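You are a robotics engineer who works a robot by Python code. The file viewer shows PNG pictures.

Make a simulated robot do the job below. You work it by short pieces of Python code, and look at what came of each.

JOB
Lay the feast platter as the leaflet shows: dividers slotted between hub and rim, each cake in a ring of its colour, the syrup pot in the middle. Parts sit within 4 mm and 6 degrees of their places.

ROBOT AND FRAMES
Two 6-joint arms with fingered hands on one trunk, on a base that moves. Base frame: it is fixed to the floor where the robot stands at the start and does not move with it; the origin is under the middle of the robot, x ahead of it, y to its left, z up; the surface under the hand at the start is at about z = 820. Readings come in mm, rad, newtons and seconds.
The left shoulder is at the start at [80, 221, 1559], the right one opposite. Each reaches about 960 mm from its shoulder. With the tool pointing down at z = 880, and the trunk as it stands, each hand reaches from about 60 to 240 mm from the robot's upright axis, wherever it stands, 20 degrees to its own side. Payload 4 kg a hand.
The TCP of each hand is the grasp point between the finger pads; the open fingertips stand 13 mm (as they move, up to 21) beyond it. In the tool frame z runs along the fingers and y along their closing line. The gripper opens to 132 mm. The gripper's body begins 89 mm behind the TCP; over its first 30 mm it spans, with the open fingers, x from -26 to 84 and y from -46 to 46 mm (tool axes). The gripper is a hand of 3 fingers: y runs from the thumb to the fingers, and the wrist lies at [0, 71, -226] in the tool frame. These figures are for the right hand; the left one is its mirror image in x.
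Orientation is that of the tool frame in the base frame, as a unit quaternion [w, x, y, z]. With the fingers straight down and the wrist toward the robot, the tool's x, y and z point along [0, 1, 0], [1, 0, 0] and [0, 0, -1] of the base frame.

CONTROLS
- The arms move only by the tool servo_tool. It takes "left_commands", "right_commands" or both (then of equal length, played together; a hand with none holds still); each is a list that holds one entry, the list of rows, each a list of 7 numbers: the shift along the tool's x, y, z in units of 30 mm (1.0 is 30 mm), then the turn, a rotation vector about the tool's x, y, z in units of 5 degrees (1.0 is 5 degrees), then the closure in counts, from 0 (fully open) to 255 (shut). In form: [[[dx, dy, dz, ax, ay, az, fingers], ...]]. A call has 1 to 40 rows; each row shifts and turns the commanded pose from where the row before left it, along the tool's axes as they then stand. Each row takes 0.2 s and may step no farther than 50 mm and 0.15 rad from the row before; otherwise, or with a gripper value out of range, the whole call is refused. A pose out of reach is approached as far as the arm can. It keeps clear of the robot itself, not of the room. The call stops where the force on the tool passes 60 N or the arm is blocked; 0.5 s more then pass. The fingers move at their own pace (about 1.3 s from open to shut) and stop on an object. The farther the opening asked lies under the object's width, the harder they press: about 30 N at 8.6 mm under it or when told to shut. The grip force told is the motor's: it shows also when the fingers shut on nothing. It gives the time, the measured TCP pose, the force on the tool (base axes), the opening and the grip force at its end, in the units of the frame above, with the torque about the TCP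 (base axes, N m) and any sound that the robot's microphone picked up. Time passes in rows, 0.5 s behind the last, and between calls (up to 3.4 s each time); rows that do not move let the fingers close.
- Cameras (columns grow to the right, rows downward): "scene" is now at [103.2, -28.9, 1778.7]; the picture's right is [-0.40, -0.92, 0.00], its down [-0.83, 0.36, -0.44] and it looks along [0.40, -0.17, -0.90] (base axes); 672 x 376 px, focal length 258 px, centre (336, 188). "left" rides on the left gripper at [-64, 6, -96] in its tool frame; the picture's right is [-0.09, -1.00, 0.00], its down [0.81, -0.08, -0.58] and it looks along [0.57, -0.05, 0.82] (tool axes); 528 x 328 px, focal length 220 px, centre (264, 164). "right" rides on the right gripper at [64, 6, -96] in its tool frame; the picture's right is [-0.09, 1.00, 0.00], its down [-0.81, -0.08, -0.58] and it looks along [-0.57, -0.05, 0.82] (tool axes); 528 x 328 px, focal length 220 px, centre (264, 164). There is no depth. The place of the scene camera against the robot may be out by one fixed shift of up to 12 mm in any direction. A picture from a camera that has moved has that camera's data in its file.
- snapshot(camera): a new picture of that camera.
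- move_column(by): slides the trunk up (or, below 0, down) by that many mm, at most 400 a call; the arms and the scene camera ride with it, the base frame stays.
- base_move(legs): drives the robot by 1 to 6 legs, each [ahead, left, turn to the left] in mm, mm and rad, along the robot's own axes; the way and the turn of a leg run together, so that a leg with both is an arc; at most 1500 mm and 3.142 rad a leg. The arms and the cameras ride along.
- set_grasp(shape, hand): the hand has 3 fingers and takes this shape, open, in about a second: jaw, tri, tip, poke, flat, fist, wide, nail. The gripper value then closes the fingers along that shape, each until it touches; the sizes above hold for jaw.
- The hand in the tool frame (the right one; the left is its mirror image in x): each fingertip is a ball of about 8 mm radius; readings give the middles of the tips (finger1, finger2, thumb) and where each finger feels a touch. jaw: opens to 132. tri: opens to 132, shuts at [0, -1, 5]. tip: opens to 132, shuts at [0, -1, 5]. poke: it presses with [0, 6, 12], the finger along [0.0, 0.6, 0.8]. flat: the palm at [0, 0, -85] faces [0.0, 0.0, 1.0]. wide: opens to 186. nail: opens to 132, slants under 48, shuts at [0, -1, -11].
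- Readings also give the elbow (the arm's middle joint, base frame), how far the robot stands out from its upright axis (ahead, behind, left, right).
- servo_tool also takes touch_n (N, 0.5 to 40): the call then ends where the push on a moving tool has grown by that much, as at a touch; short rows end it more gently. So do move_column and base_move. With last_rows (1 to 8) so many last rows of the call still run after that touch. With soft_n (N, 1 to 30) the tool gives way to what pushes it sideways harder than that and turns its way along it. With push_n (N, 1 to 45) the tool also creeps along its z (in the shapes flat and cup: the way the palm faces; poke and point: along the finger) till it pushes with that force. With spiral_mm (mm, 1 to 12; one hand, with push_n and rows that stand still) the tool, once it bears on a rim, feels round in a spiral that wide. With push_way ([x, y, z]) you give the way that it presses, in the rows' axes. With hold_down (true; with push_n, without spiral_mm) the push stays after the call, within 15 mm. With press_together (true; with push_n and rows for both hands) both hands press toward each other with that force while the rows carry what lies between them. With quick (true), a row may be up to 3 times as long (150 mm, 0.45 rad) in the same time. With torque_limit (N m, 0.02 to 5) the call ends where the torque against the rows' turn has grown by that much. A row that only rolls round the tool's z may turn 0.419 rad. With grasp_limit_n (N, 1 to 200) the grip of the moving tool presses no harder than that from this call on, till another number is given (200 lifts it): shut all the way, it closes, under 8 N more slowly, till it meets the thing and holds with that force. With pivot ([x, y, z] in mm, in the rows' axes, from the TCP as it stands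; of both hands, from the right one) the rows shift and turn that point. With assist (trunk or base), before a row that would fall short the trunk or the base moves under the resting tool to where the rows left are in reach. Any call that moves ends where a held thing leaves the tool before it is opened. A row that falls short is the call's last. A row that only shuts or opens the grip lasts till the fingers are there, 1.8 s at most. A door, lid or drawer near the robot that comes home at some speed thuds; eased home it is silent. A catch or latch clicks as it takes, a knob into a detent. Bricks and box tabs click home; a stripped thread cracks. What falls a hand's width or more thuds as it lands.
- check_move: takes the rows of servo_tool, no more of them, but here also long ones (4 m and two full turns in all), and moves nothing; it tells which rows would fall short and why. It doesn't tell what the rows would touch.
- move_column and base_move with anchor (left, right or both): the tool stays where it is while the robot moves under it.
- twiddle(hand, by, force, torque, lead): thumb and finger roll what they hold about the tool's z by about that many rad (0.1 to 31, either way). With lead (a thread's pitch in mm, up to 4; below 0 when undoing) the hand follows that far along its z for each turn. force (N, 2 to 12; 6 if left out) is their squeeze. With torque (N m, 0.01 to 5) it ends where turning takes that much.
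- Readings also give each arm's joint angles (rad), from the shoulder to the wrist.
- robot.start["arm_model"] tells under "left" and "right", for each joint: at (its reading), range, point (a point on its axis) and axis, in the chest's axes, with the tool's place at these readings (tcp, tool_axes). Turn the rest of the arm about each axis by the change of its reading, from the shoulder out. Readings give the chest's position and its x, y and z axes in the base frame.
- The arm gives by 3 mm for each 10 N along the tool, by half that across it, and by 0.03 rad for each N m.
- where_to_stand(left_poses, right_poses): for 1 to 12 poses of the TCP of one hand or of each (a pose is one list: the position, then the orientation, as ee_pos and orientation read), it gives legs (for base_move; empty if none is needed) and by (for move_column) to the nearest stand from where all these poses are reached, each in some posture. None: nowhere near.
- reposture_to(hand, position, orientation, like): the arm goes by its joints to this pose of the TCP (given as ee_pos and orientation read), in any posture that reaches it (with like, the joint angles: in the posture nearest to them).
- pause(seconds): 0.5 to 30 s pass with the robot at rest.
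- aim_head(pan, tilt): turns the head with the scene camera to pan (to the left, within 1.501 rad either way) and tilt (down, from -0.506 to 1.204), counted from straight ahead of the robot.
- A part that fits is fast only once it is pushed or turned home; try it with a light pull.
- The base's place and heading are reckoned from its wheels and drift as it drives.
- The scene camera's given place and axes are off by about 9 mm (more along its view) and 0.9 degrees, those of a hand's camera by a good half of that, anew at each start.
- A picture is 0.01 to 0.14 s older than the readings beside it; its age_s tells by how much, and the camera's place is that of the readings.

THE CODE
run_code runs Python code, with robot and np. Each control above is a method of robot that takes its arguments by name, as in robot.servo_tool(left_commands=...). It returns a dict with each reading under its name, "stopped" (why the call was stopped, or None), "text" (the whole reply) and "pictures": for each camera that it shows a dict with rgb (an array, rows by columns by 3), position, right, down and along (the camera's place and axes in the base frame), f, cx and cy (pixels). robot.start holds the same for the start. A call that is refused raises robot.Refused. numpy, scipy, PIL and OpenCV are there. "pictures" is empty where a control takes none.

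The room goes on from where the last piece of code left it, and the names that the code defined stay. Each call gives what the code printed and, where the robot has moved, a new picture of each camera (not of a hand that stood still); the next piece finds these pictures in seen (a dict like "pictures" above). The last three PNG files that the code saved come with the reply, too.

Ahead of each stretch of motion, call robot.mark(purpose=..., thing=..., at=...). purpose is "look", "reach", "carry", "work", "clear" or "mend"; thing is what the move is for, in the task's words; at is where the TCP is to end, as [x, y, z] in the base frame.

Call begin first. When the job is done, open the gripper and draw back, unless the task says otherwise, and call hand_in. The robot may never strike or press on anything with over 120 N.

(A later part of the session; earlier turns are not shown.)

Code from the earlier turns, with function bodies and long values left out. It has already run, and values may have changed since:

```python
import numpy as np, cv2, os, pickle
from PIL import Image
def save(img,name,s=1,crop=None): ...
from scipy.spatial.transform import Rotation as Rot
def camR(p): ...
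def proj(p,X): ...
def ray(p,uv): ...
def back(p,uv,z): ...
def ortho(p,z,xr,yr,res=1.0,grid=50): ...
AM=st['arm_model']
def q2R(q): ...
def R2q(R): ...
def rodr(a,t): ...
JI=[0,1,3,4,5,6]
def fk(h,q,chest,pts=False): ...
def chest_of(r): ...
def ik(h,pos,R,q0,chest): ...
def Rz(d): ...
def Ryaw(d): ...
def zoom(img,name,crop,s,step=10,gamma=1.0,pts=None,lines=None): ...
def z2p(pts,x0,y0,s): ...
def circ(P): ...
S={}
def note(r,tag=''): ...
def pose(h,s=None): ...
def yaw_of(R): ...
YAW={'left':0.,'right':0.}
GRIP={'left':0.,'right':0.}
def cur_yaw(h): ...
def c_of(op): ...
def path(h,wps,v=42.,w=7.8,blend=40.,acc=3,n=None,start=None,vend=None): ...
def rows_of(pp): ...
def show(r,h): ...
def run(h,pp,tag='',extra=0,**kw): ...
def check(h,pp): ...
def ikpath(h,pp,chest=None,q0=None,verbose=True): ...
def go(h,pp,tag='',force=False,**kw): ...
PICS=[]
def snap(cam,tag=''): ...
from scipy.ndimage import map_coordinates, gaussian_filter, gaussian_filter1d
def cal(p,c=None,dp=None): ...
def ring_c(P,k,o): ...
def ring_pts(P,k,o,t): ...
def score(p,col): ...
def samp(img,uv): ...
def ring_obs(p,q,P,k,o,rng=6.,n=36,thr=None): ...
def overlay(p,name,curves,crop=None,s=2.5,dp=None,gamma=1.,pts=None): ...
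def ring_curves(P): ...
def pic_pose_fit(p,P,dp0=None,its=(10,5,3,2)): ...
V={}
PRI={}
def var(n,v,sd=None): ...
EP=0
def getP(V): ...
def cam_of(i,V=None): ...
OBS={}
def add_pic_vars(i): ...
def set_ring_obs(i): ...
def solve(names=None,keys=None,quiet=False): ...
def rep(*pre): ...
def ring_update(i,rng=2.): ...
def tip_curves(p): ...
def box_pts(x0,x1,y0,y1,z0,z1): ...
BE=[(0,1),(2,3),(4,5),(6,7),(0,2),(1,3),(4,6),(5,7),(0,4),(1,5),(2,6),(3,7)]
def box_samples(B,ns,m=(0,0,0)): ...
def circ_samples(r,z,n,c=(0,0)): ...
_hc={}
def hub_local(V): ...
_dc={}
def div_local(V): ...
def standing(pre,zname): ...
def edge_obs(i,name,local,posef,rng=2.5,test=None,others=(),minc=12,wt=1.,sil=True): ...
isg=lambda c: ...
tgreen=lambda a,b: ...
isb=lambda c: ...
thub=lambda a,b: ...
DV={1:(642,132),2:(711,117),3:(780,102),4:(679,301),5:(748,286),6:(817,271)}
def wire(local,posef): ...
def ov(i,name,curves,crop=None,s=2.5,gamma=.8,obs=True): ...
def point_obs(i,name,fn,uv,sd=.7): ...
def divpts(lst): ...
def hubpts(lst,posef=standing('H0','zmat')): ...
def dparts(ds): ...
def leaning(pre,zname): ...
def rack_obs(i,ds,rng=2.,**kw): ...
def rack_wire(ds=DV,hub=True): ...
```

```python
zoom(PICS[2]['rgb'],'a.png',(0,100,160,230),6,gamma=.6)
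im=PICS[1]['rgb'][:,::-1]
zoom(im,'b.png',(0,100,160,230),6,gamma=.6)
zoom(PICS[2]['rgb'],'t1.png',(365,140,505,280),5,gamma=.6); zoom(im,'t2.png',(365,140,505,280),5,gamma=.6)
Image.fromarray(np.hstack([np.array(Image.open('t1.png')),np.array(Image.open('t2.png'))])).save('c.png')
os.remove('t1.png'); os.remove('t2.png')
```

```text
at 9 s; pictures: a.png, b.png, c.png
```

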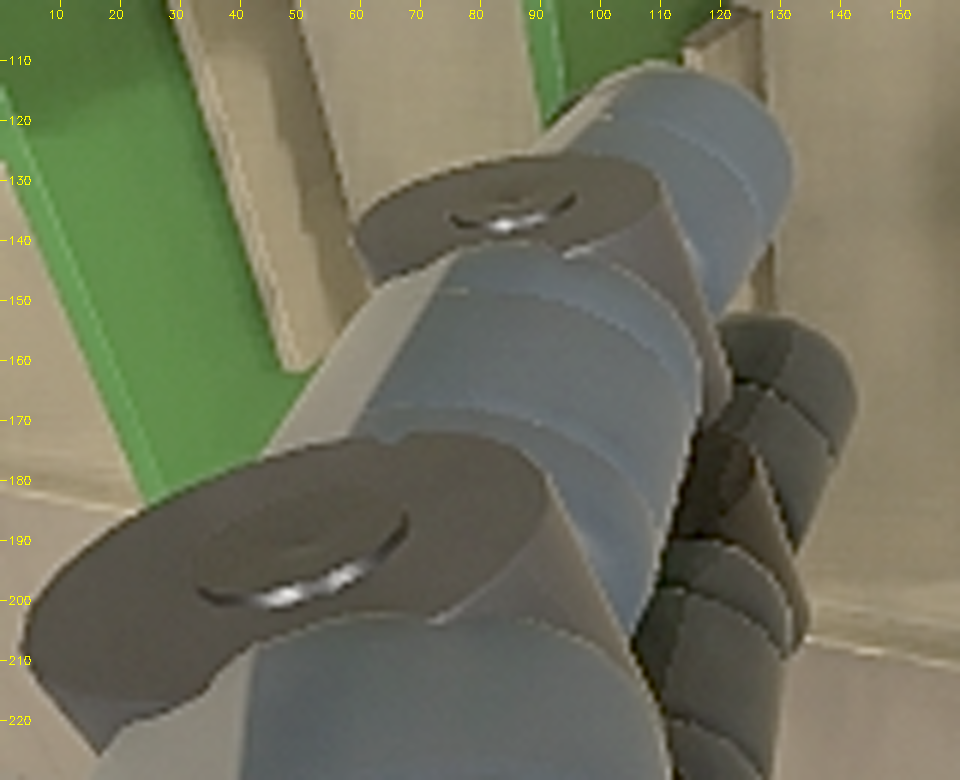

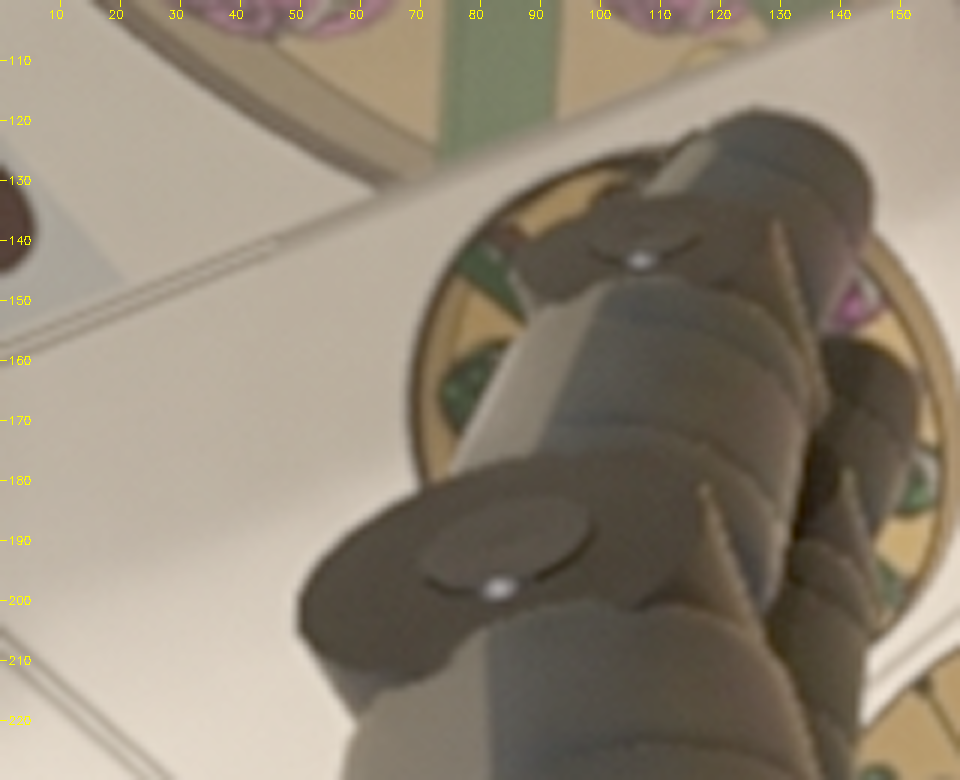

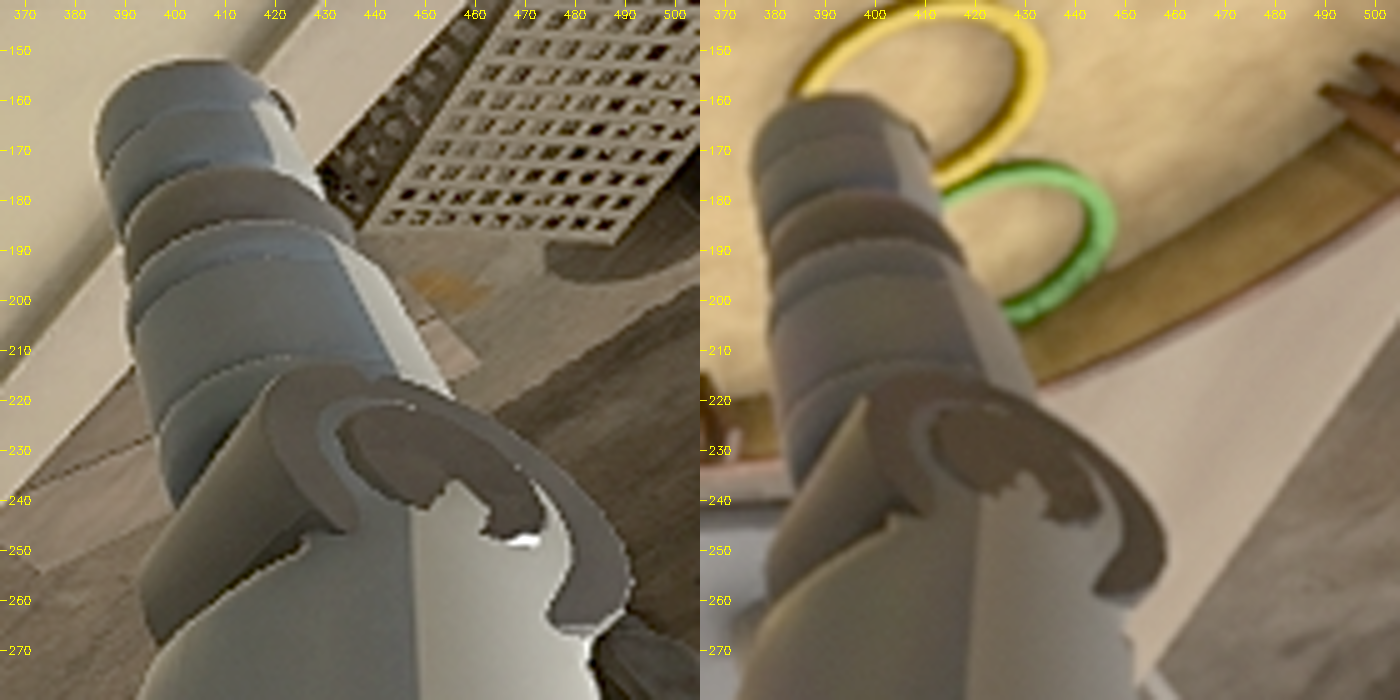

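```python
FP=[((85.3,134.5),(107.5,139.8),-22),((50.5,192),(84.3,190.8),-23),((456,235.8),(429,234),-11)]
Pl,Rl=pose('left',PICS[2]['S']); Pr,Rr=pose('right',PICS[1]['S'])
for j,(ul,ur,x) in enumerate(FP):
    q=cam_of(2); o=Rl.T@(q['position']-Pl); d=Rl.T@ray(q,np.array(ul,float)); X=o+d*(x-o[0])/d[0]
    var('F%dx'%j,x,1.5); var('F%dy'%j,X[1],20); var('F%dz'%j,X[2],20)
def fpts(P,R,m): return lambda V: np.array([P+R@[m*V['F%dx'%j],V['F%dy'%j],V['F%dz'%j]] for j in range(len(FP))])
point_obs(2,'fing',fpts(Pl,Rl,1),[f[0] for f in FP],sd=1.5)
point_obs(1,'fing',fpts(Pr,Rr,-1),[(528-f[1][0],f[1][1]) for f in FP],sd=1.5)
var('tip_r',8,.5); var('tip_z',0,1.); var('tip_rt',8,.7)
def tip_obs(i,lst,sd=1.2):
    p=PICS[i]; h=p['cam']; P,R=pose(h,p['S']); T=np.array(p['S'][h+'_fingertips']); q=cam_of(i); add_pic_vars(i)
    A=[];D=[]
    for k,uv in lst:
        c=P+R@T[k]; u=proj(q,c); n=np.array(uv[2:4],float); n/=np.linalg.norm(n)
        d=ray(q,np.array(uv[:2],float)); tg=ray(q,np.array(uv[:2])+[-n[1],n[0]])-d
        m=np.cross(d,tg); m/=np.linalg.norm(m)
        if (proj(q,c+m)-u)@n<0: m=-m
        A.append((*uv[:2],*n)); D.append((k,m))
    fn=lambda V: np.array([P+R@(T[k]+[0,0,V['tip_z']])+m*V['tip_rt' if k==2 else 'tip_r'] for k,m in D])
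    OBS[(i,'tips')]=(fn,np.array(A),np.full(len(A),1/sd))
tip_obs(2,[(0,(132.2,127.5,1,0)),(0,(110,110.2,0,-1)),(1,(143,166,1,0)),(1,(127,152,0,-1)),(2,(384,167,-1,0)),(2,(405,152,0,-1))])
tip_obs(1,[(0,(528-145.6,133.5,-1,0)),(0,(528-126,118,0,-1)),(1,(528-153.5,169,-1,0)),(1,(528-141,156,0,-1)),(2,(528-375.4,172,1,0)),(2,(528-394,158.8,0,-1))])
tip_obs(5,[(0,(157,127,1,0)),(0,(138,112.5,0,-1)),(1,(165,167,1,0)),(1,(148,153,0,-1)),(2,(363.3,165,-1,0)),(2,(383,150,0,-1))])
PRI['zmat']=(824,10); PRI['Pz']=(830,10)
solve(); rep('left','right','tip','F','hub_','div_','zmat','H0','P')
ov(5,'a.png',tip_curves(PICS[5]),obs=False); ov(1,'b.png',tip_curves(PICS[1]),obs=False)
```

```text
0:rings n288 0.26 | 1:rings n262 0.24 | 3:rings n201 0.15 | 4:rings n210 0.24 | 2:D1 n31 0.33 | 2:D2 n19 0.15 | 2:D4 n81 0.26 | 2:D5 n25 0.15 | 2:D6 n29 0.21 | 2:hub n100 0.19 | 5:D1 n52 0.59 | 5:D2 n46 0.39 | 5:D3 n55 0.44 | 5:D4 n67 0.18 | 5:D5 n43 0.27 | 5:D6 n74 0.45 | 5:hub n152 0.17 | 3:pts n10 1.07 | 6:rings n211 0.24 | 2:fing n6 0.97 | 1:fing n6 1.11 | 2:tips n6 0.98 | 1:tips n6 1.40 | 5:tips n6 2.28
left0=-2.98(0.64) left1=-2.22(0.77) left2=2.63(1.15) left3=0.22(0.08) left4=0.53(0.15) left5=0.50(0.18) left6=-0.24(0.21)
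right0=0.95(0.58) right1=-4.35(0.81) right2=-6.85(1.19) right3=0.33(0.09) right4=-0.15(0.13) right5=0.18(0.15) right6=-0.05(0.22)
tip_r=7.52(0.40) tip_z=-0.03(0.95) tip_rt=8.43(0.50)
F0x=-21.89(1.42) F0y=66.12(2.02) F0z=-22.57(2.80) F1x=-22.56(1.40) F1y=55.24(1.64) F1z=-52.44(1.92) F2x=-11.39(1.47) F2y=-57.50(1.95) F2z=-50.24(1.82)
hub_ro=36.22(0.17) hub_h=39.51(0.38) hub_rf=48.20(0.15) hub_g=2.79(0.07) hub_t=3.89(0.09) hub_hf=39.70(0.29)
div_L=134.87(0.45) div_t=3.20(0.20) div_h=42.14(0.23)
zmat=826.92(1.42)
H0x=491.49(0.36) H0y=181.73(0.39) H0a=8.18(0.22)
Pcx=487.12(0.61) Pcy=-217.31(0.49) Pz=832.22(1.49) Pth=-14.39(0.18) PR1=82.23(0.31) PR2=141.41(0.53) Prr=25.40(0.10)
at 9 s; pictures: a.png, b.png
```

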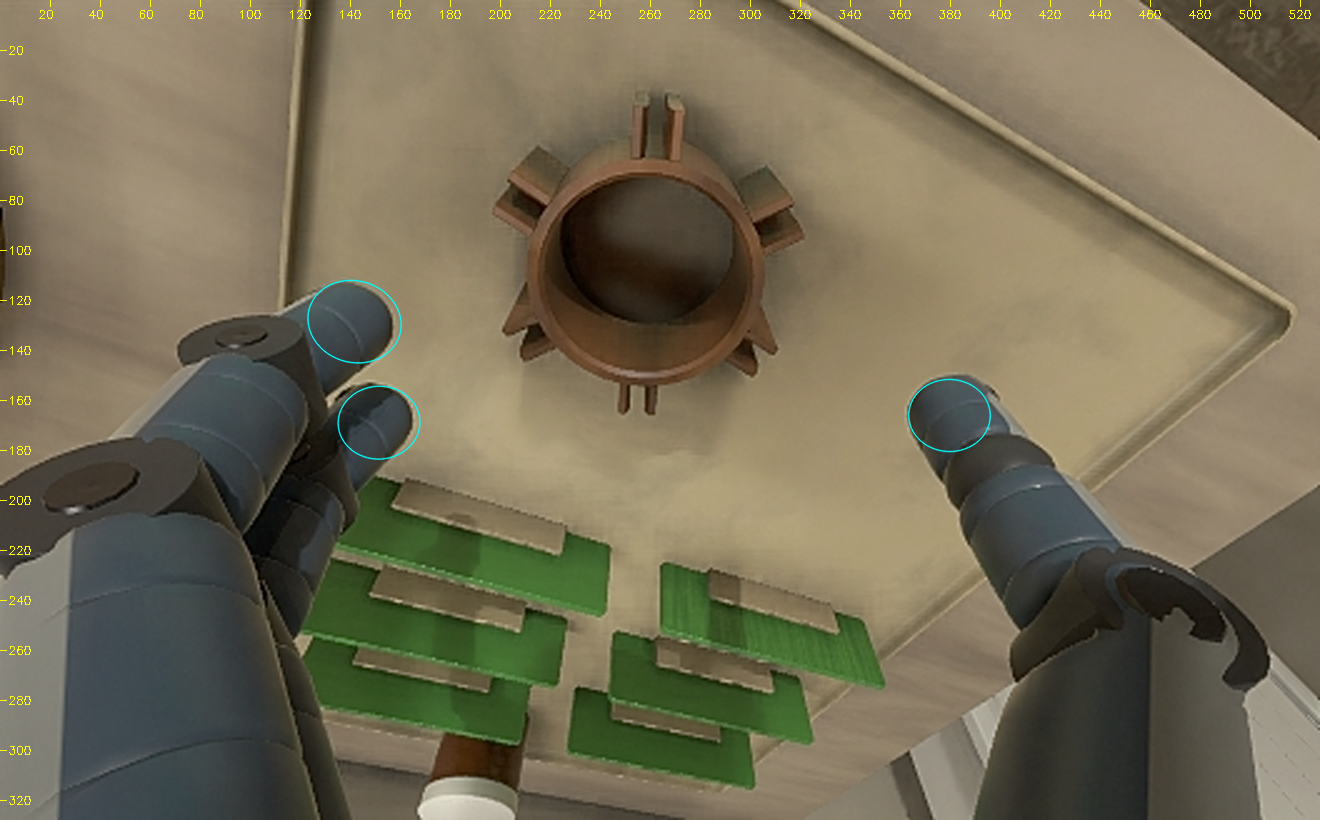

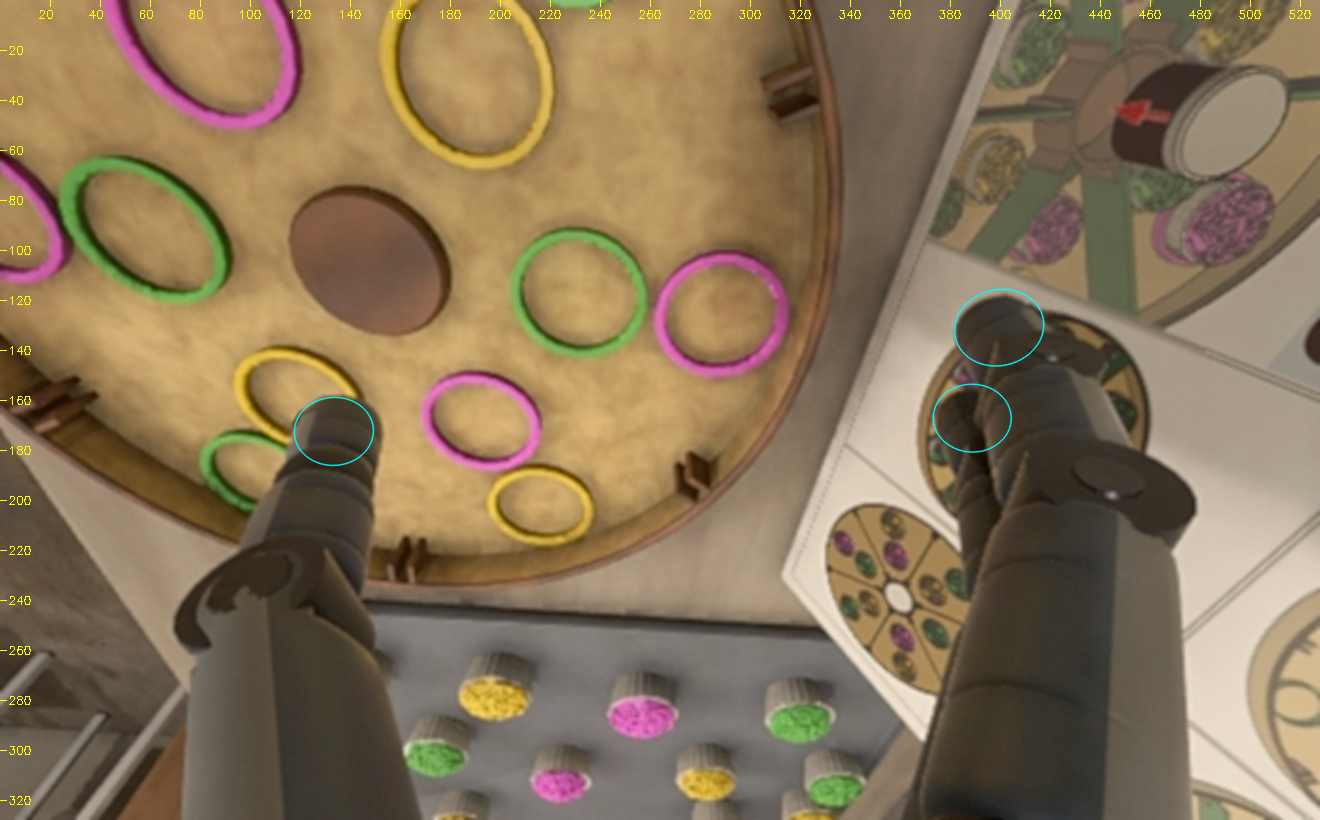

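```python
yw=V['H0a']-90; yv=np.array([np.cos(np.radians(yw)),np.sin(np.radians(yw)),0])
g=np.array([V['H0x'],V['H0y'],855.])+3.5*yv
pp=path('left',[(g+[0,0,35],yw,c_of(104)),(g,yw,c_of(102))],v=28,blend=20)
pp[1].append((pp[1][-1][0],pp[1][-1][1],pp[1][-1][2],yw))
pp[1].append((pp[1][-1][0],pp[1][-1][1],255,yw))
ikpath('left',pp)
robot.mark(purpose='reach',thing='hub',at=list(map(float,g)))
r=go('left',pp,'hub gripped',grasp_limit_n=15)
print(r['text'])
def snap2(cam,tag):
    p=snap(cam,tag); p['ep']=EP; return len(PICS)-1
i=snap2('left','hub gripped')
ov(i,'a.png',rack_wire()+tip_curves(PICS[i]))
```

```text
ik: rows 8 maxerr 0.0 bad [] margins [1.61 1.29 1.1  2.2  0.2  1.74] max dq [0.01 0.02 0.08 0.01 0.05 0.05]
left t 12.1 stop None pos [491.7 178.4 856.1] yaw -82.09 tilt [0.11 0.12] F [1.1, 0.0, -0.4] T [0.03, -0.02, -0.03] open 70.0 grip 15.0 q [-0.264, 0.194, 0.0, 1.147, -0.637, -1.635, -1.114] chest [3.9, -1.0, 1557.9]
   rows 8 err [-0.28  0.13  1.1 ] log 4
time_s: 12.1
left_ee_pos: [491.7, 178.4, 856.1]
left_orientation: [-0.001, 0.998, 0.069, 0.001]
left_wrist_force: [1.1, 0.0, -0.4]
left_mean force: [-0.02, 0.06, 0.11]
left_ft_torque: [0.03, -0.02, -0.03]
left_opening: 70.0
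left_grasp_force: 15.0
left_shape: jaw
left_fingertips: [[-12.2, 42.7, 4.6], [11.7, 40.1, 5.0], [0.9, -46.0, 3.7]]
left_touch: [[-17.6, 39.5, 5.0], [16.9, 36.4, 4.7], [0.3, -39.3, 4.0]]
left_joint angles: [-0.264, 0.194, 0.0, 1.147, -0.637, -1.635, -1.114]
left_elbow: [184.2, 193.8, 1198.1]
right_ee_pos: [577.9, -251.2, 1071.0]
right_orientation: [0.001, 0.068, 0.998, 0.0]
right_wrist_force: [0.3, -0.6, 0.8]
right_mean force: [0.11, -0.14, -0.21]
right_ft_torque: [-0.03, 0.03, 0.0]
right_opening: 131.6
right_grasp_force: 0.0
right_shape: jaw
right_fingertips: [[11.6, 73.9, 5.1], [-12.1, 73.8, 5.4], [0.0, -75.6, 3.4]]
right_joint angles: [-0.079, 0.367, 0.0, 1.534, -0.744, -1.958, -1.625]
right_elbow: [249.2, -210.0, 1224.0]
left joints allow a turn about the tool's z of: [1.745, -4.363]
trunk travel left (down, up): [-812.0, 28.0]
robot x, y, heading: [0.2, -3.1, 0.005]
stands out: [635.0, 290.0, 308.0, 338.0]
chest position: [3.9, -1.0, 1557.9]
chest axes: [[1.0, 0.0, -0.0026], [0.0, 1.0, 0.0002], [0.0026, -0.0002, 1.0]]
head pan, tilt: [-0.408, 1.117]
pic 7 left hub gripped
at 12 s; pictures: scene, left, a.png
```

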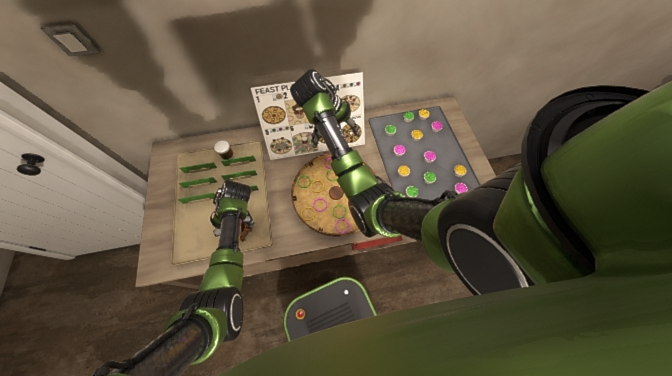

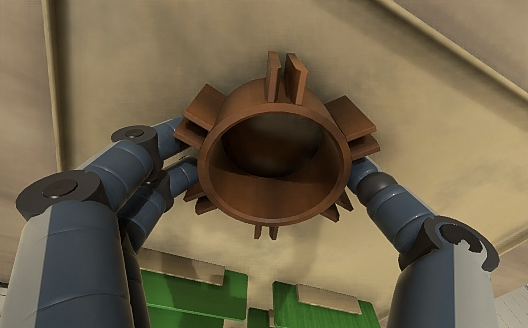

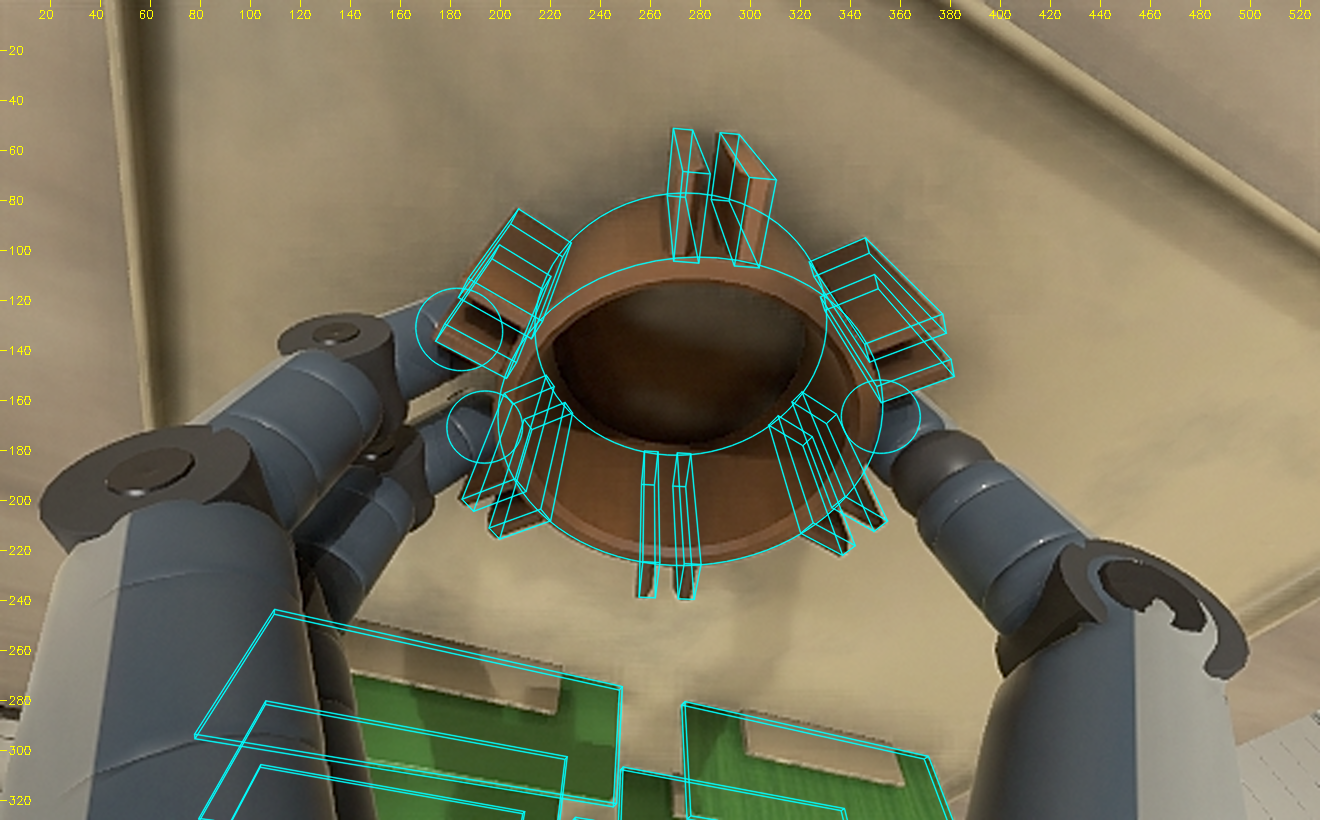

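```python
rack_obs(7,[1,4],2.); solve(quiet=True)
q6=cam_of(6)
# cakes: rough places from the scene camera (top centres)
cake_px={}
oimg=ortho(cam_of(6),857,(200,850),(-900,-400),1.0,grid=0).astype(float)
from scipy.ndimage import label, center_of_mass
R_,G_,B_=oimg[...,0],oimg[...,1],oimg[...,2]
CK=[]
for col,m in dict(p=(R_-G_>60)&(B_-G_>35),g=(G_-R_>40)&(G_-B_>50)&(G_>120),y=(R_-B_>110)&(G_-B_>80)).items():
    l,n=label(m)
    for j in range(1,n+1):
        if 600<(l==j).sum()<2500:
            r_,c_=center_of_mass(l==j); CK.append((col,850-r_,-400-c_,(l==j).sum()))
for c in CK: print(c[0],np.array(c[1:]))
# pot lid from two views
def tri(lst):
    A=np.zeros((3,3));b=np.zeros(3)
    for i,uv in lst:
        q=cam_of(i); d=ray(q,np.array(uv,float)); d/=np.linalg.norm(d); M=np.eye(3)-np.outer(d,d); A+=M; b+=M@q['position']
    return np.linalg.solve(A,b)
POT=tri([(6,(222,146.4)),(5,(186.5,324.3))]); print('pot top',POT)
def aik(h,p,R,base):
    bx,by,bh,zs=base; m=AM[h]; P=np.array(m['point']); TA=np.array(m['tool_axes']).T
    Rb=Rz(bh); p=Rb.T@(np.array(p,float)-[bx,by,zs])-[5,0,0]; R=Rb.T@R
    W=p+R@(TA.T@(P[5]-m['tcp'])); v=W-P[1]; az=np.arctan2(v[1],v[0]); D=np.hypot(v[0],v[1]); H=-v[2]; L=np.hypot(D,H)
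    u=P[3]-P[1]; f=P[5]-P[3]; lu,lf=np.linalg.norm(u),np.linalg.norm(f)
    if L>=lu+lf-1: return -1+(lu+lf-L)/1000,None
    line=np.arctan2(H,D); au=line+np.arccos((lu*lu+L*L-lf*lf)/(2*lu*L)); af=line-np.arccos((lf*lf+L*L-lu*lu)/(2*lf*L))
    au0=np.arctan2(-u[2],u[0]); af0=np.arctan2(-f[2],f[0])
    q1=m['at'][1]-(au-au0); q3=m['at'][3]-((af-af0)-(au-au0))
    Rf=Rz(np.degrees(az))@rodr(np.array([0,1.,0]),af-af0)
    M=Rf.T@R@TA.T; a4,a5,a6=[np.array(m['axis'][k])/np.linalg.norm(m['axis'][k]) for k in(4,5,6)]
    d=M@a6; sg=1 if h=='right' else -1
    q5=-np.arccos(np.clip(d@a4,-1,1))
    d0=rodr(a5,q5-m['at'][5])@a6; e1=d0-a4*(a4@d0); e2=d-a4*(a4@d); q4=np.arctan2(a4@np.cross(e1,e2),e1@e2)
    N=(rodr(a4,q4)@rodr(a5,q5-m['at'][5])).T@M; q6=Rot.from_matrix(N).as_rotvec()@a6
    q=np.array([-sg*az,q1,0,q3,q4,q5,q6]); rg=np.array(m['range'])
    mm=np.minimum(q-rg[:,0],rg[:,1]-q); mm[3]=min(mm[3],q3-0.25); mm[5]=min(mm[5],-q5-.25)
    return mm[JI].min(),q
for h in('left','right'): print(aik(h,*pose(h),(0,0,0,1558)),S[h+'_joint angles'])
```

```text
p [ 601.11 -766.5  1614.  ]
p [ 555.44 -545.55 1707.  ]
p [ 475.53 -649.03 1575.  ]
p [ 296.96 -679.76 1454.  ]
g [ 701.82 -678.06 1242.  ]
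g [ 666.21 -562.81 1203.  ]
g [ 389.39 -593.15 1306.  ]
g [ 361.5  -492.11 1247.  ]
y [ 686.34 -749.86 1323.  ]
y [ 594.82 -656.14 1352.  ]
y [ 458.14 -509.12 1289.  ]
y [ 367.02 -726.49 1254.  ]
pot top [846.57 143.61 887.65]
(np.float64(0.37372304874960016), array([-0.26,  0.2 ,  0.  ,  1.13, -0.64, -1.63, -1.11])) [-0.264, 0.194, 0.0, 1.147, -0.637, -1.635, -1.114]
(np.float64(0.054737646333891554), array([-0.08,  0.37,  0.  ,  1.52, -0.74, -1.95, -1.62])) [-0.079, 0.367, 0.0, 1.534, -0.744, -1.958, -1.625]
at 12 s; pictures: none, as the robot has not moved
```

```python
ZS=np.arange(1240,1581,10)
def zr(h,p,yaw,base,up=55,mm=0.04):
    ok=[z for z in ZS if aik(h,p,Ryaw(yaw),(*base,z))[0]>mm and aik(h,np.array(p)+[0,0,up],Ryaw(yaw),(*base,z))[0]>mm]
    return '%d-%d'%(ok[0],ok[-1]) if ok else '--'
C=np.array([V['Pcx'],V['Pcy']]); th=V['Pth']
def pol(r,a,z): return np.array([C[0]+r*np.cos(np.radians(a)),C[1]+r*np.sin(np.radians(a)),z])
for base in [(90,-190,-8),(100,-130,-12),(110,-60,-12),(120,0,-12)]:
    print('BASE',base)
    for d in DV: print('  D%d'%d,[(y,zr('left',(V['D%dx'%d],V['D%dy'%d],862),y,base)) for y in(-12,168)],end='')
    print()
    for k in range(6):
        a=th+30+60*k; print('  slot %d'%a,[(int(y),zr('left',pol(105,a,864),y,base)) for y in np.arange(a-90-540,250,180) if -230<y])
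    print('  hub',[(y,zr('left',pol(0,0,858),y,base)) for y in(-134,-74,-14,46)],' pot',[(y,zr('left',(846,144,870),y,base)) for y in(-150,-120,-90,90,120,150)])
```

```text
BASE (90, -190, -8)
  D1 [(-12, '--'), (168, '1240-1580')]  D2 [(-12, '--'), (168, '1240-1580')]  D3 [(-12, '--'), (168, '1240-1580')]  D4 [(-12, '--'), (168, '1240-1580')]  D5 [(-12, '--'), (168, '1240-1550')]  D6 [(-12, '--'), (168, '1240-1470')]
  slot 15 [(-74, '1570-1580'), (105, '1240-1580')]
  slot 75 [(-194, '1420-1580'), (-14, '--'), (165, '1420-1580')]
  slot 135 [(-134, '1420-1580'), (45, '1490-1580'), (225, '1420-1580')]
  slot 195 [(-74, '--'), (105, '1290-1580')]
  slot 255 [(-194, '1240-1580'), (-14, '--'), (165, '1240-1580')]
  slot 315 [(-134, '1380-1580'), (45, '1420-1580'), (225, '1380-1580')]
  hub [(-134, '1410-1580'), (-74, '--'), (-14, '--'), (46, '1450-1580')]  pot [(-150, '1240-1500'), (-120, '1240-1470'), (-90, '1240-1400'), (90, '1270-1340'), (120, '1240-1420'), (150, '1240-1480')]
BASE (100, -130, -12)
  D1 [(-12, '--'), (168, '1240-1580')]  D2 [(-12, '--'), (168, '1240-1580')]  D3 [(-12, '--'), (168, '1240-1580')]  D4 [(-12, '--'), (168, '1240-1580')]  D5 [(-12, '--'), (168, '1240-1580')]  D6 [(-12, '--'), (168, '1240-1530')]
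  slot 15 [(-74, '1580-1580'), (105, '1240-1580')]
  slot 75 [(-194, '1240-1580'), (-14, '--'), (165, '1240-1580')]
  slot 135 [(-134, '1470-1580'), (45, '1430-1580'), (225, '1470-1580')]
  slot 195 [(-74, '--'), (105, '1310-1580')]
  slot 255 [(-194, '1240-1580'), (-14, '1570-1580'), (165, '1240-1580')]
  slot 315 [(-134, '1400-1580'), (45, '1370-1580'), (225, '1400-1580')]
  hub [(-134, '1440-1580'), (-74, '--'), (-14, '--'), (46, '1410-1580')]  pot [(-150, '1240-1540'), (-120, '1240-1510'), (-90, '1240-1450'), (90, '1300-1420'), (120, '1240-1480'), (150, '1240-1530')]
BASE (110, -60, -12)
  D1 [(-12, '--'), (168, '1340-1580')]  D2 [(-12, '--'), (168, '1410-1580')]  D3 [(-12, '--'), (168, '1460-1580')]  D4 [(-12, '--'), (168, '1240-1580')]  D5 [(-12, '--'), (168, '1240-1580')]  D6 [(-12, '--'), (168, '1240-1570')]
  slot 15 [(-74, '--'), (105, '1240-1580')]
  slot 75 [(-194, '1240-1580'), (-14, '--'), (165, '1240-1580')]
  slot 135 [(-134, '1510-1580'), (45, '1380-1580'), (225, '1510-1580')]
  slot 195 [(-74, '--'), (105, '--')]
  slot 255 [(-194, '1240-1580'), (-14, '1520-1540'), (165, '1240-1580')]
  slot 315 [(-134, '1390-1540'), (45, '1310-1570'), (225, '1390-1540')]
  hub [(-134, '1460-1580'), (-74, '--'), (-14, '1580-1580'), (46, '1360-1580')]  pot [(-150, '1240-1550'), (-120, '1240-1520'), (-90, '1290-1460'), (90, '1290-1460'), (120, '1240-1520'), (150, '1240-1550')]
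BASE (120, 0, -12)
  D1 [(-12, '--'), (168, '--')]  D2 [(-12, '--'), (168, '--')]  D3 [(-12, '--'), (168, '--')]  D4 [(-12, '--'), (168, '1240-1580')]  D5 [(-12, '--'), (168, '1240-1580')]  D6 [(-12, '--'), (168, '1240-1580')]
  slot 15 [(-74, '--'), (105, '1240-1580')]
  slot 75 [(-194, '1240-1580'), (-14, '--'), (165, '1240-1580')]
  slot 135 [(-134, '1520-1580'), (45, '1340-1580'), (225, '1520-1580')]
  slot 195 [(-74, '--'), (105, '--')]
  slot 255 [(-194, '1240-1580'), (-14, '1470-1470'), (165, '1240-1580')]
  slot 315 [(-134, '1380-1480'), (45, '1250-1520'), (225, '1380-1480')]
  hub [(-134, '1460-1580'), (-74, '--'), (-14, '1540-1560'), (46, '1310-1580')]  pot [(-150, '1240-1560'), (-120, '1240-1520'), (-90, '1320-1460'), (90, '1270-1480'), (120, '1240-1530'), (150, '1240-1560')]
at 12 s; pictures: none, as the robot has not moved
```

```python
ps7=snap2('scene','floor')
zoom(PICS[ps7]['rgb'],'a.png',(120,190,500,376),3.6,step=20,gamma=.6)
def marg(h,p,yaw,b,up=55,sign=None):
    m=9
    for dz in(0,up):
        mm,q=aik(h,np.array(p)+[0,0,dz],Ryaw(yaw),b); m=min(m,mm)
        if q is not None and sign is not None and np.sign(q[6])*(1 if h=='left' else -1)!=sign: m=min(m,-.5)
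    return m
def best(h,L,base):
    o=[(min(marg(h,p,y,(*base,z),sign=1) for p,y in L),z) for z in range(1300,1581,20)]; return max(o)
dp_=lambda d:(V['D%dx'%d],V['D%dy'%d],862)
LL=[(dp_(d),168) for d in(3,4,5,6)]+[(pol(105,th+30+60*k,864),y) for k,y in((0,105.6),(3,105.6),(2,45.6),(5,45.6))]
RL=[(dp_(d),168) for d in(1,2)]+[(pol(105,th+30+60*k,864),165.6) for k in(1,4)]
print(aik('left',dp_(4),Ryaw(168),(100,-130,0,1450)),aik('right',dp_(1),Ryaw(168),(100,-130,0,1380)))
for bx in(80,120):
  for bh in(-8,0,8):
    for by in(-110,-140,-170):
        print((bx,by,bh),'L %.2f %d'%best('left',LL,(bx,by,bh)),'R %.2f %d'%best('right',RL,(bx,by,bh)))
```

```text
pic 8 scene floor
(np.float64(0.6306864942449355), array([ 0.47,  0.26,  0.  ,  1.38,  0.47, -1.12,  2.37])) (np.float64(0.46450486530623847), array([-0.9 ,  0.79,  0.  ,  0.71, -0.66, -1.23, -1.9 ]))
(80, -110, -8) L 0.17 1500 R -1.01 1300
(80, -140, -8) L 0.11 1480 R -1.03 1300
(80, -170, -8) L 0.01 1460 R -1.05 1300
(80, -110, 0) L 0.10 1460 R 0.08 1340
(80, -140, 0) L 0.01 1440 R -1.00 1300
(80, -170, 0) L -0.04 1440 R -1.02 1300
(80, -110, 8) L 0.01 1420 R 0.15 1400
(80, -140, 8) L -0.08 1400 R 0.07 1360
(80, -170, 8) L -0.17 1380 R -0.03 1300
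(120, -110, -8) L 0.10 1540 R 0.07 1340
(120, -140, -8) L 0.16 1540 R -1.00 1300
(120, -170, -8) L 0.20 1520 R -1.02 1300
(120, -110, 0) L 0.15 1520 R 0.13 1400
(120, -140, 0) L 0.19 1500 R 0.05 1360
(120, -170, 0) L 0.09 1480 R -0.04 1300
(120, -110, 8) L 0.12 1480 R 0.22 1460
(120, -140, 8) L 0.08 1460 R 0.14 1420
(120, -170, 8) L -0.02 1440 R 0.06 1380
at 12 s; pictures: a.png
```

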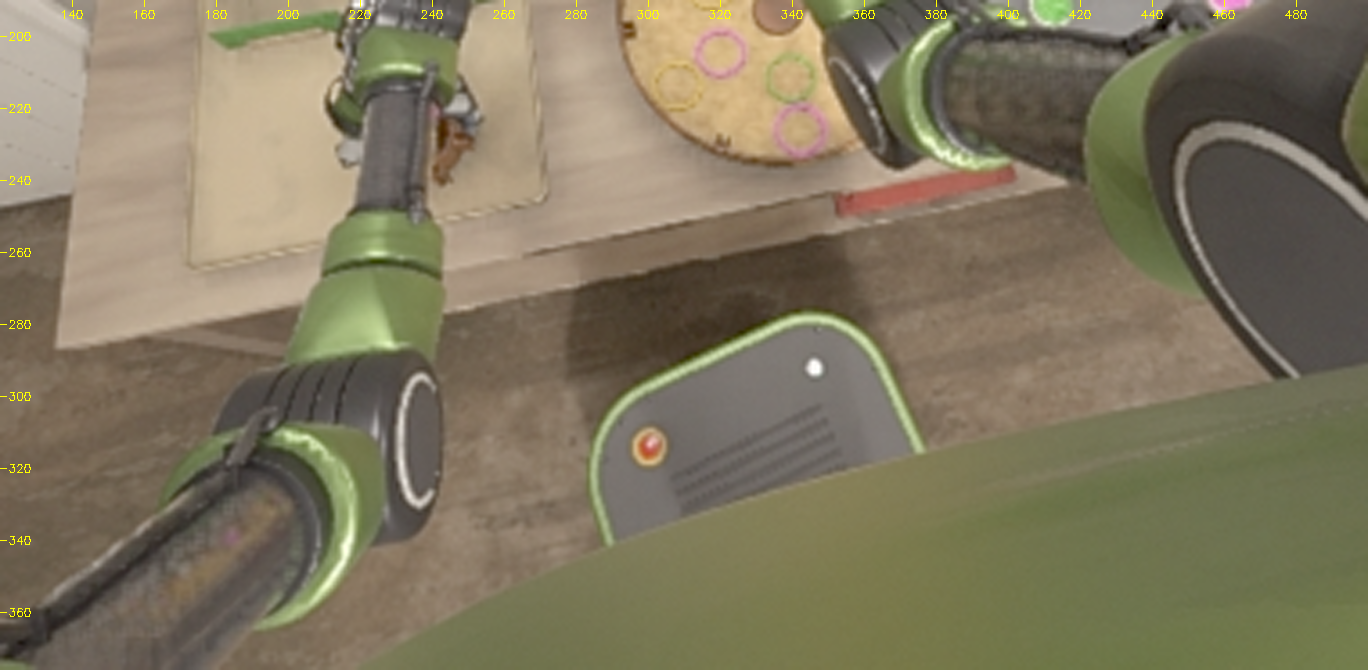

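```python
q8=cam_of(8)
print('base front',back(q8,np.array([[325.,283],[345,277],[284,320]]),250),'floor seen to',back(q8,np.array([[300.,266],[350,255],[400,245]]),0),'handle',back(q8,np.array([[352.,249],[401,240]]),780))
def timed(h,D,v=42.,w=7.8,acc=3,n=None,start=None,accend=None):
    """D: dense list of (p,R,closure); first entry is the start"""
    P=np.array([d[0] for d in D]); Rs=Rot.from_matrix([d[1] for d in D]); c=np.array([d[2] for d in D],float)
    ang=np.degrees((Rs[:-1].inv()*Rs[1:]).magnitude())
    vv=np.array([d[3] if len(d)>3 else v for d in D])[1:]
    s=np.r_[0,np.cumsum(np.maximum(np.linalg.norm(np.diff(P,axis=0),axis=1)/vv,ang/w)+1e-7)]; L=s[-1]; N=max(1,int(np.ceil(L)))
    while True:
        i=np.arange(N); prof=np.minimum(1,np.minimum((i+1)/acc,(N-i)/(accend or acc+.5)))
        if prof.sum()>=L and (n is None or N>=n): break
        N+=1
    u=np.minimum(np.cumsum(prof)/prof.sum()*L,L)
    from scipy.spatial.transform import Slerp
    Ru=Slerp(s,Rs)(u).as_matrix(); Pu=np.stack([np.interp(u,s,P[:,k]) for k in range(3)],1); cu=np.interp(u,s,c)
    y0=yaw_of(D[0][1]); y0+=360*np.round((YAW[h]-y0)/360)
    ys=np.degrees(np.unwrap(np.radians([y0]+[yaw_of(R) for R in Ru])))[1:]
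    return (D[0][0],D[0][1]),[(Pu[k],Ru[k],cu[k],ys[k]) for k in range(N)]
def smooth(D,k=6):
    P=np.array([d[0] for d in D]); Q=Rot.from_matrix([d[1] for d in D]).as_quat()
    for j in range(1,len(Q)):
        if Q[j]@Q[j-1]<0: Q[j]*=-1
    X=np.c_[P,Q]; n=len(X); m=min(n-1,4*k); E=np.r_[2*X[0]-X[m:0:-1],X,2*X[-1]-X[-2:-m-2:-1]]
    X=gaussian_filter1d(E,k,axis=0)[m:m+n]
    return [(X[j,:3],Rot.from_quat(X[j,3:]).as_matrix(),*D[j][2:]) for j in range(n)]
def lin(a,b,c0,c1,step=3.):
    n=int(max(np.linalg.norm(np.array(b[0])-a[0])/step,np.degrees(Rot.from_matrix(a[1].T@b[1]).magnitude())/1.,2)); rv=Rot.from_matrix(a[1].T@b[1]).as_rotvec()
    return [(np.array(a[0])+(np.array(b[0])-a[0])*t,a[1]@Rot.from_rotvec(rv*t).as_matrix(),c0+(c1-c0)*t) for t in np.linspace(0,1,n+1)]
def jseg(h,a,b,c0,c1,chest=None,n=120):
    """orientation from a straight line in the wrist joints; the TCP goes straight"""
    chest=chest or chest_of(S); base=(chest[0][0]-5*chest[1][0,0],chest[0][1]-5*chest[1][1,0],np.degrees(np.arctan2(chest[1][1,0],chest[1][0,0])),chest[0][2])
    qa=aik(h,*a,base)[1]; qb=aik(h,*b,base)[1]; out=[]
    Ea=fk(h,qa,chest)[1].T@a[1]; Eb=fk(h,qb,chest)[1].T@b[1]; ra,rb=Rot.from_matrix(Ea).as_rotvec(),Rot.from_matrix(Eb).as_rotvec()
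    for t in np.linspace(0,1,n):
        R=fk(h,qa+(qb-qa)*t,chest)[1]@Rot.from_rotvec(ra+(rb-ra)*t).as_matrix()
        out.append((np.array(a[0])+(np.array(b[0])-a[0])*t,R,c0+(c1-c0)*t))
    return out
def go2(ppl,ppr,tag='',**kw):
    rl,rr=rows_of(ppl),rows_of(ppr); n=max(len(rl),len(rr))
    rl+=[[0,0,0,0,0,0,rl[-1][6]]]*(n-len(rl)); rr+=[[0,0,0,0,0,0,rr[-1][6]]]*(n-len(rr))
    t=robot.check_move(left_commands=[rl],right_commands=[rr])['text']
    if 'would fall short' in t: print(t); raise RuntimeError('would fall short')
    r=robot.servo_tool(left_commands=[rl],right_commands=[rr],**kw); note(r,tag)
    for h,pp,rw in(('left',ppl,rl),('right',ppr,rr)):
        YAW[h]=pp[1][-1][3]; GRIP[h]=rw[-1][6]; show(r,h); print('   rows',n,'err',pose(h)[0]-pp[1][-1][0])
    return r
B=(120,-115,6.)
pre=lambda p: np.r_[(Rz(-B[2])@(np.array(p,float)-[B[0],B[1],0]))]
a0=pose('left'); a1=(a0[0]+[0,0,55],a0[1]); endL=(pre((C[0],C[1],1010)),Ryaw(45.6-B[2]))
D=smooth(lin(a0,a1,255,255)+jseg('left',a1,endL,255,255)[1:],5)
ppl=timed('left',D); ikpath('left',ppl); print(check('left',ppl))
print([ (np.round(x[0]).tolist(),round(x[3]),round(np.degrees(np.arccos(-x[1][2,2])))) for x in ppl[1]])
ppr=path('right',[(pre((480,-545,1095)),84,0)],n=12); ikpath('right',ppr); print(check('right',ppr))
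```

```text
base front [[ 243.86  -47.57  250.  ]
 [ 228.01 -163.59  250.  ]
 [ 160.59  221.99  250.  ]] floor seen to [[ 434.04   62.11    0.  ]
 [ 365.83 -275.34    0.  ]
 [ 288.77 -623.03    0.  ]] handle [[ 265.32 -186.59  780.  ]
 [ 219.94 -378.92  780.  ]]
ik: rows 22 maxerr 0.0 bad [] margins [1.1  1.05 0.74 2.14 0.15 1.37] max dq [0.04 0.06 0.14 0.08 0.07 0.17]
every row is in reach
left fingertips at the last pose, as now bent (base frame): [[395.0, -122.0, 1007.0], [378.0, -104.0, 1007.0], [320.0, -168.0, 1008.0]]
code24:53: RuntimeWarning: invalid value encountered in arccos
  print([ (np.round(x[0]).tolist(),round(x[3]),round(np.degrees(np.arccos(-x[1][2,2])))) for x in ppl[1]])
Traceback (most recent call last):
  File "code24", line 53, in <module>
    print([ (np.round(x[0]).tolist(),round(x[3]),round(np.degrees(np.arccos(-x[1][2,2])))) for x in ppl[1]])
                                                 ~~~~~^^^^^^^^^^^^^^^^^^^^^^^^^^^^^^^^^^^
ValueError: cannot convert float NaN to integer
at 12 s; pictures: scene
```

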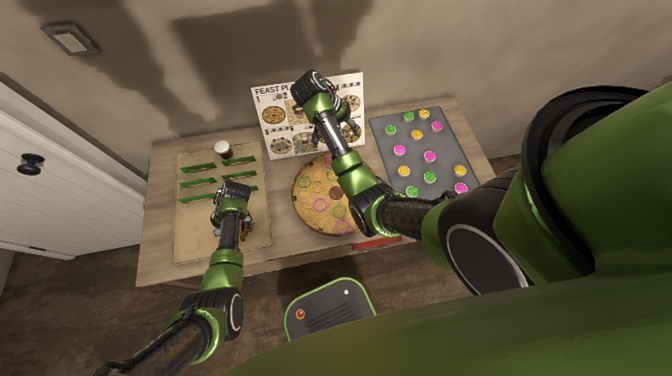

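```python
def brief(pp,k=1): print([ (*np.round(x[0]).astype(int).tolist(),round(x[3]),round(np.degrees(np.arccos(min(1,-x[1][2,2]))))) for x in pp[1][::k]])
brief(ppl)
ppr=path('right',[(pre((480,-545,1095)),84,0)],n=12); Q,E,m=ikpath('right',ppr); print(check('right',ppr)); brief(ppr)
print(fk('right',Q[-1],chest_of(S),True)[2])
```

```text
[(492, 178, 869, -82, 0), (491, 177, 896, -82, 1), (485, 162, 915, -77, 6), (478, 147, 921, -71, 11), (471, 131, 926, -65, 15), (464, 115, 931, -59, 20), (457, 98, 936, -53, 23), (450, 82, 941, -46, 26), (443, 65, 946, -38, 29), (436, 48, 952, -31, 30), (428, 31, 957, -23, 31), (421, 14, 962, -16, 31), (413, -3, 968, -8, 30), (406, -21, 973, -1, 29), (398, -39, 979, 7, 26), (390, -56, 984, 13, 23), (383, -74, 990, 20, 19), (375, -92, 995, 26, 15), (367, -110, 1001, 31, 10), (361, -125, 1005, 36, 5), (357, -135, 1008, 38, 2), (354, -140, 1010, 40, 0)]
ik: rows 12 maxerr 0.0 bad [] margins [1.24 1.   0.31 2.1  0.05 0.71] max dq [0.1  0.07 0.1  0.03 0.05 0.07]
every row is in reach
right fingertips at the last pose, as now bent (base frame): [[308.0, -389.0, 1091.0], [332.0, -392.0, 1091.0], [304.0, -539.0, 1092.0]]
[(569, -259, 1072, 82, 0), (551, -273, 1073, 82, 0), (523, -295, 1076, 83, 0), (496, -317, 1078, 83, 0), (469, -339, 1081, 83, 0), (442, -361, 1083, 83, 0), (414, -383, 1086, 83, 0), (387, -405, 1088, 83, 0), (360, -427, 1091, 84, 0), (336, -446, 1093, 84, 0), (321, -459, 1094, 84, 0), (313, -465, 1095, 84, 0)]
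[array([  78.17, -221.82, 1661.66]), array([  78.3 , -221.82, 1558.06]), array([  64.46, -211.62, 1446.93]), array([  62.35, -209.83, 1181.7 ]), array([ 154.21, -276.86, 1204.02]), array([ 316.5 , -395.3 , 1321.11]), array([ 311.78, -440.06, 1267.47])]
at 12 s; pictures: scene
```

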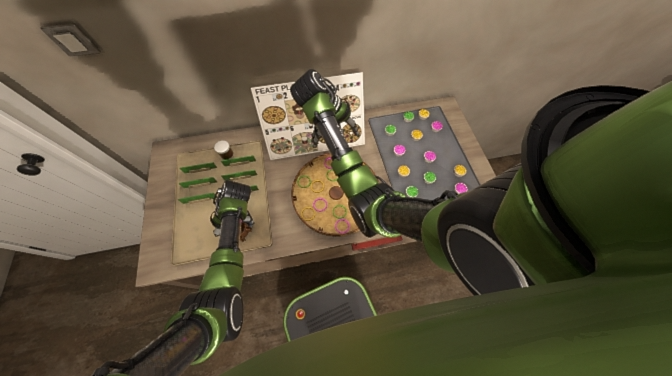

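```python
robot.mark(purpose='carry',thing='hub',at=[487,-217,858])
r=go2(ppl,ppr,'hub lifted')
i9=snap2('left','hub lifted'); i10=snap2('right','parked'); i11=snap2('scene','before drive')
print(S['left_fingertips'],r.get('left_touch'))
ov(i9,'a.png',ring_curves(getP(V))); ov(i10,'b.png',ring_curves(getP(V)))
```

```text
left t 17.5 stop None pos [ 354.2 -141.  1012.7] yaw 39.69 tilt [ 0.17 -0.46] F [-0.1, -0.2, 0.1] T [0.0, 0.01, 0.03] open 67.0 grip 14.4 q [-0.763, 0.195, 0.0, 1.6, 0.721, -1.808, 1.625] chest [2.9, -2.2, 1559.2]
   rows 22 err [-0.19 -0.95  2.7 ]
right t 17.5 stop None pos [ 311.3 -464.7 1097. ] yaw 83.69 tilt [ 0.1  -0.24] F [-0.4, -0.9, -0.8] T [-0.02, 0.03, -0.02] open 131.6 grip 0.0 q [0.625, -0.161, 0.0, 2.258, -0.6, -1.679, -2.281] chest [2.9, -2.2, 1559.2]
   rows 22 err [-1.78  0.57  2.  ]
pic 9 left hub lifted
pic 10 right parked
pic 11 scene before drive
[[-12.4, 41.1, 5.3], [11.7, 40.1, 5.0], [-0.2, -44.8, 4.3]] [[-16.8, 38.1, 4.8], [16.2, 37.1, 5.0], [-0.3, -38.0, 4.5]]
at 18 s; pictures: scene, right, left, a.png, b.png
```

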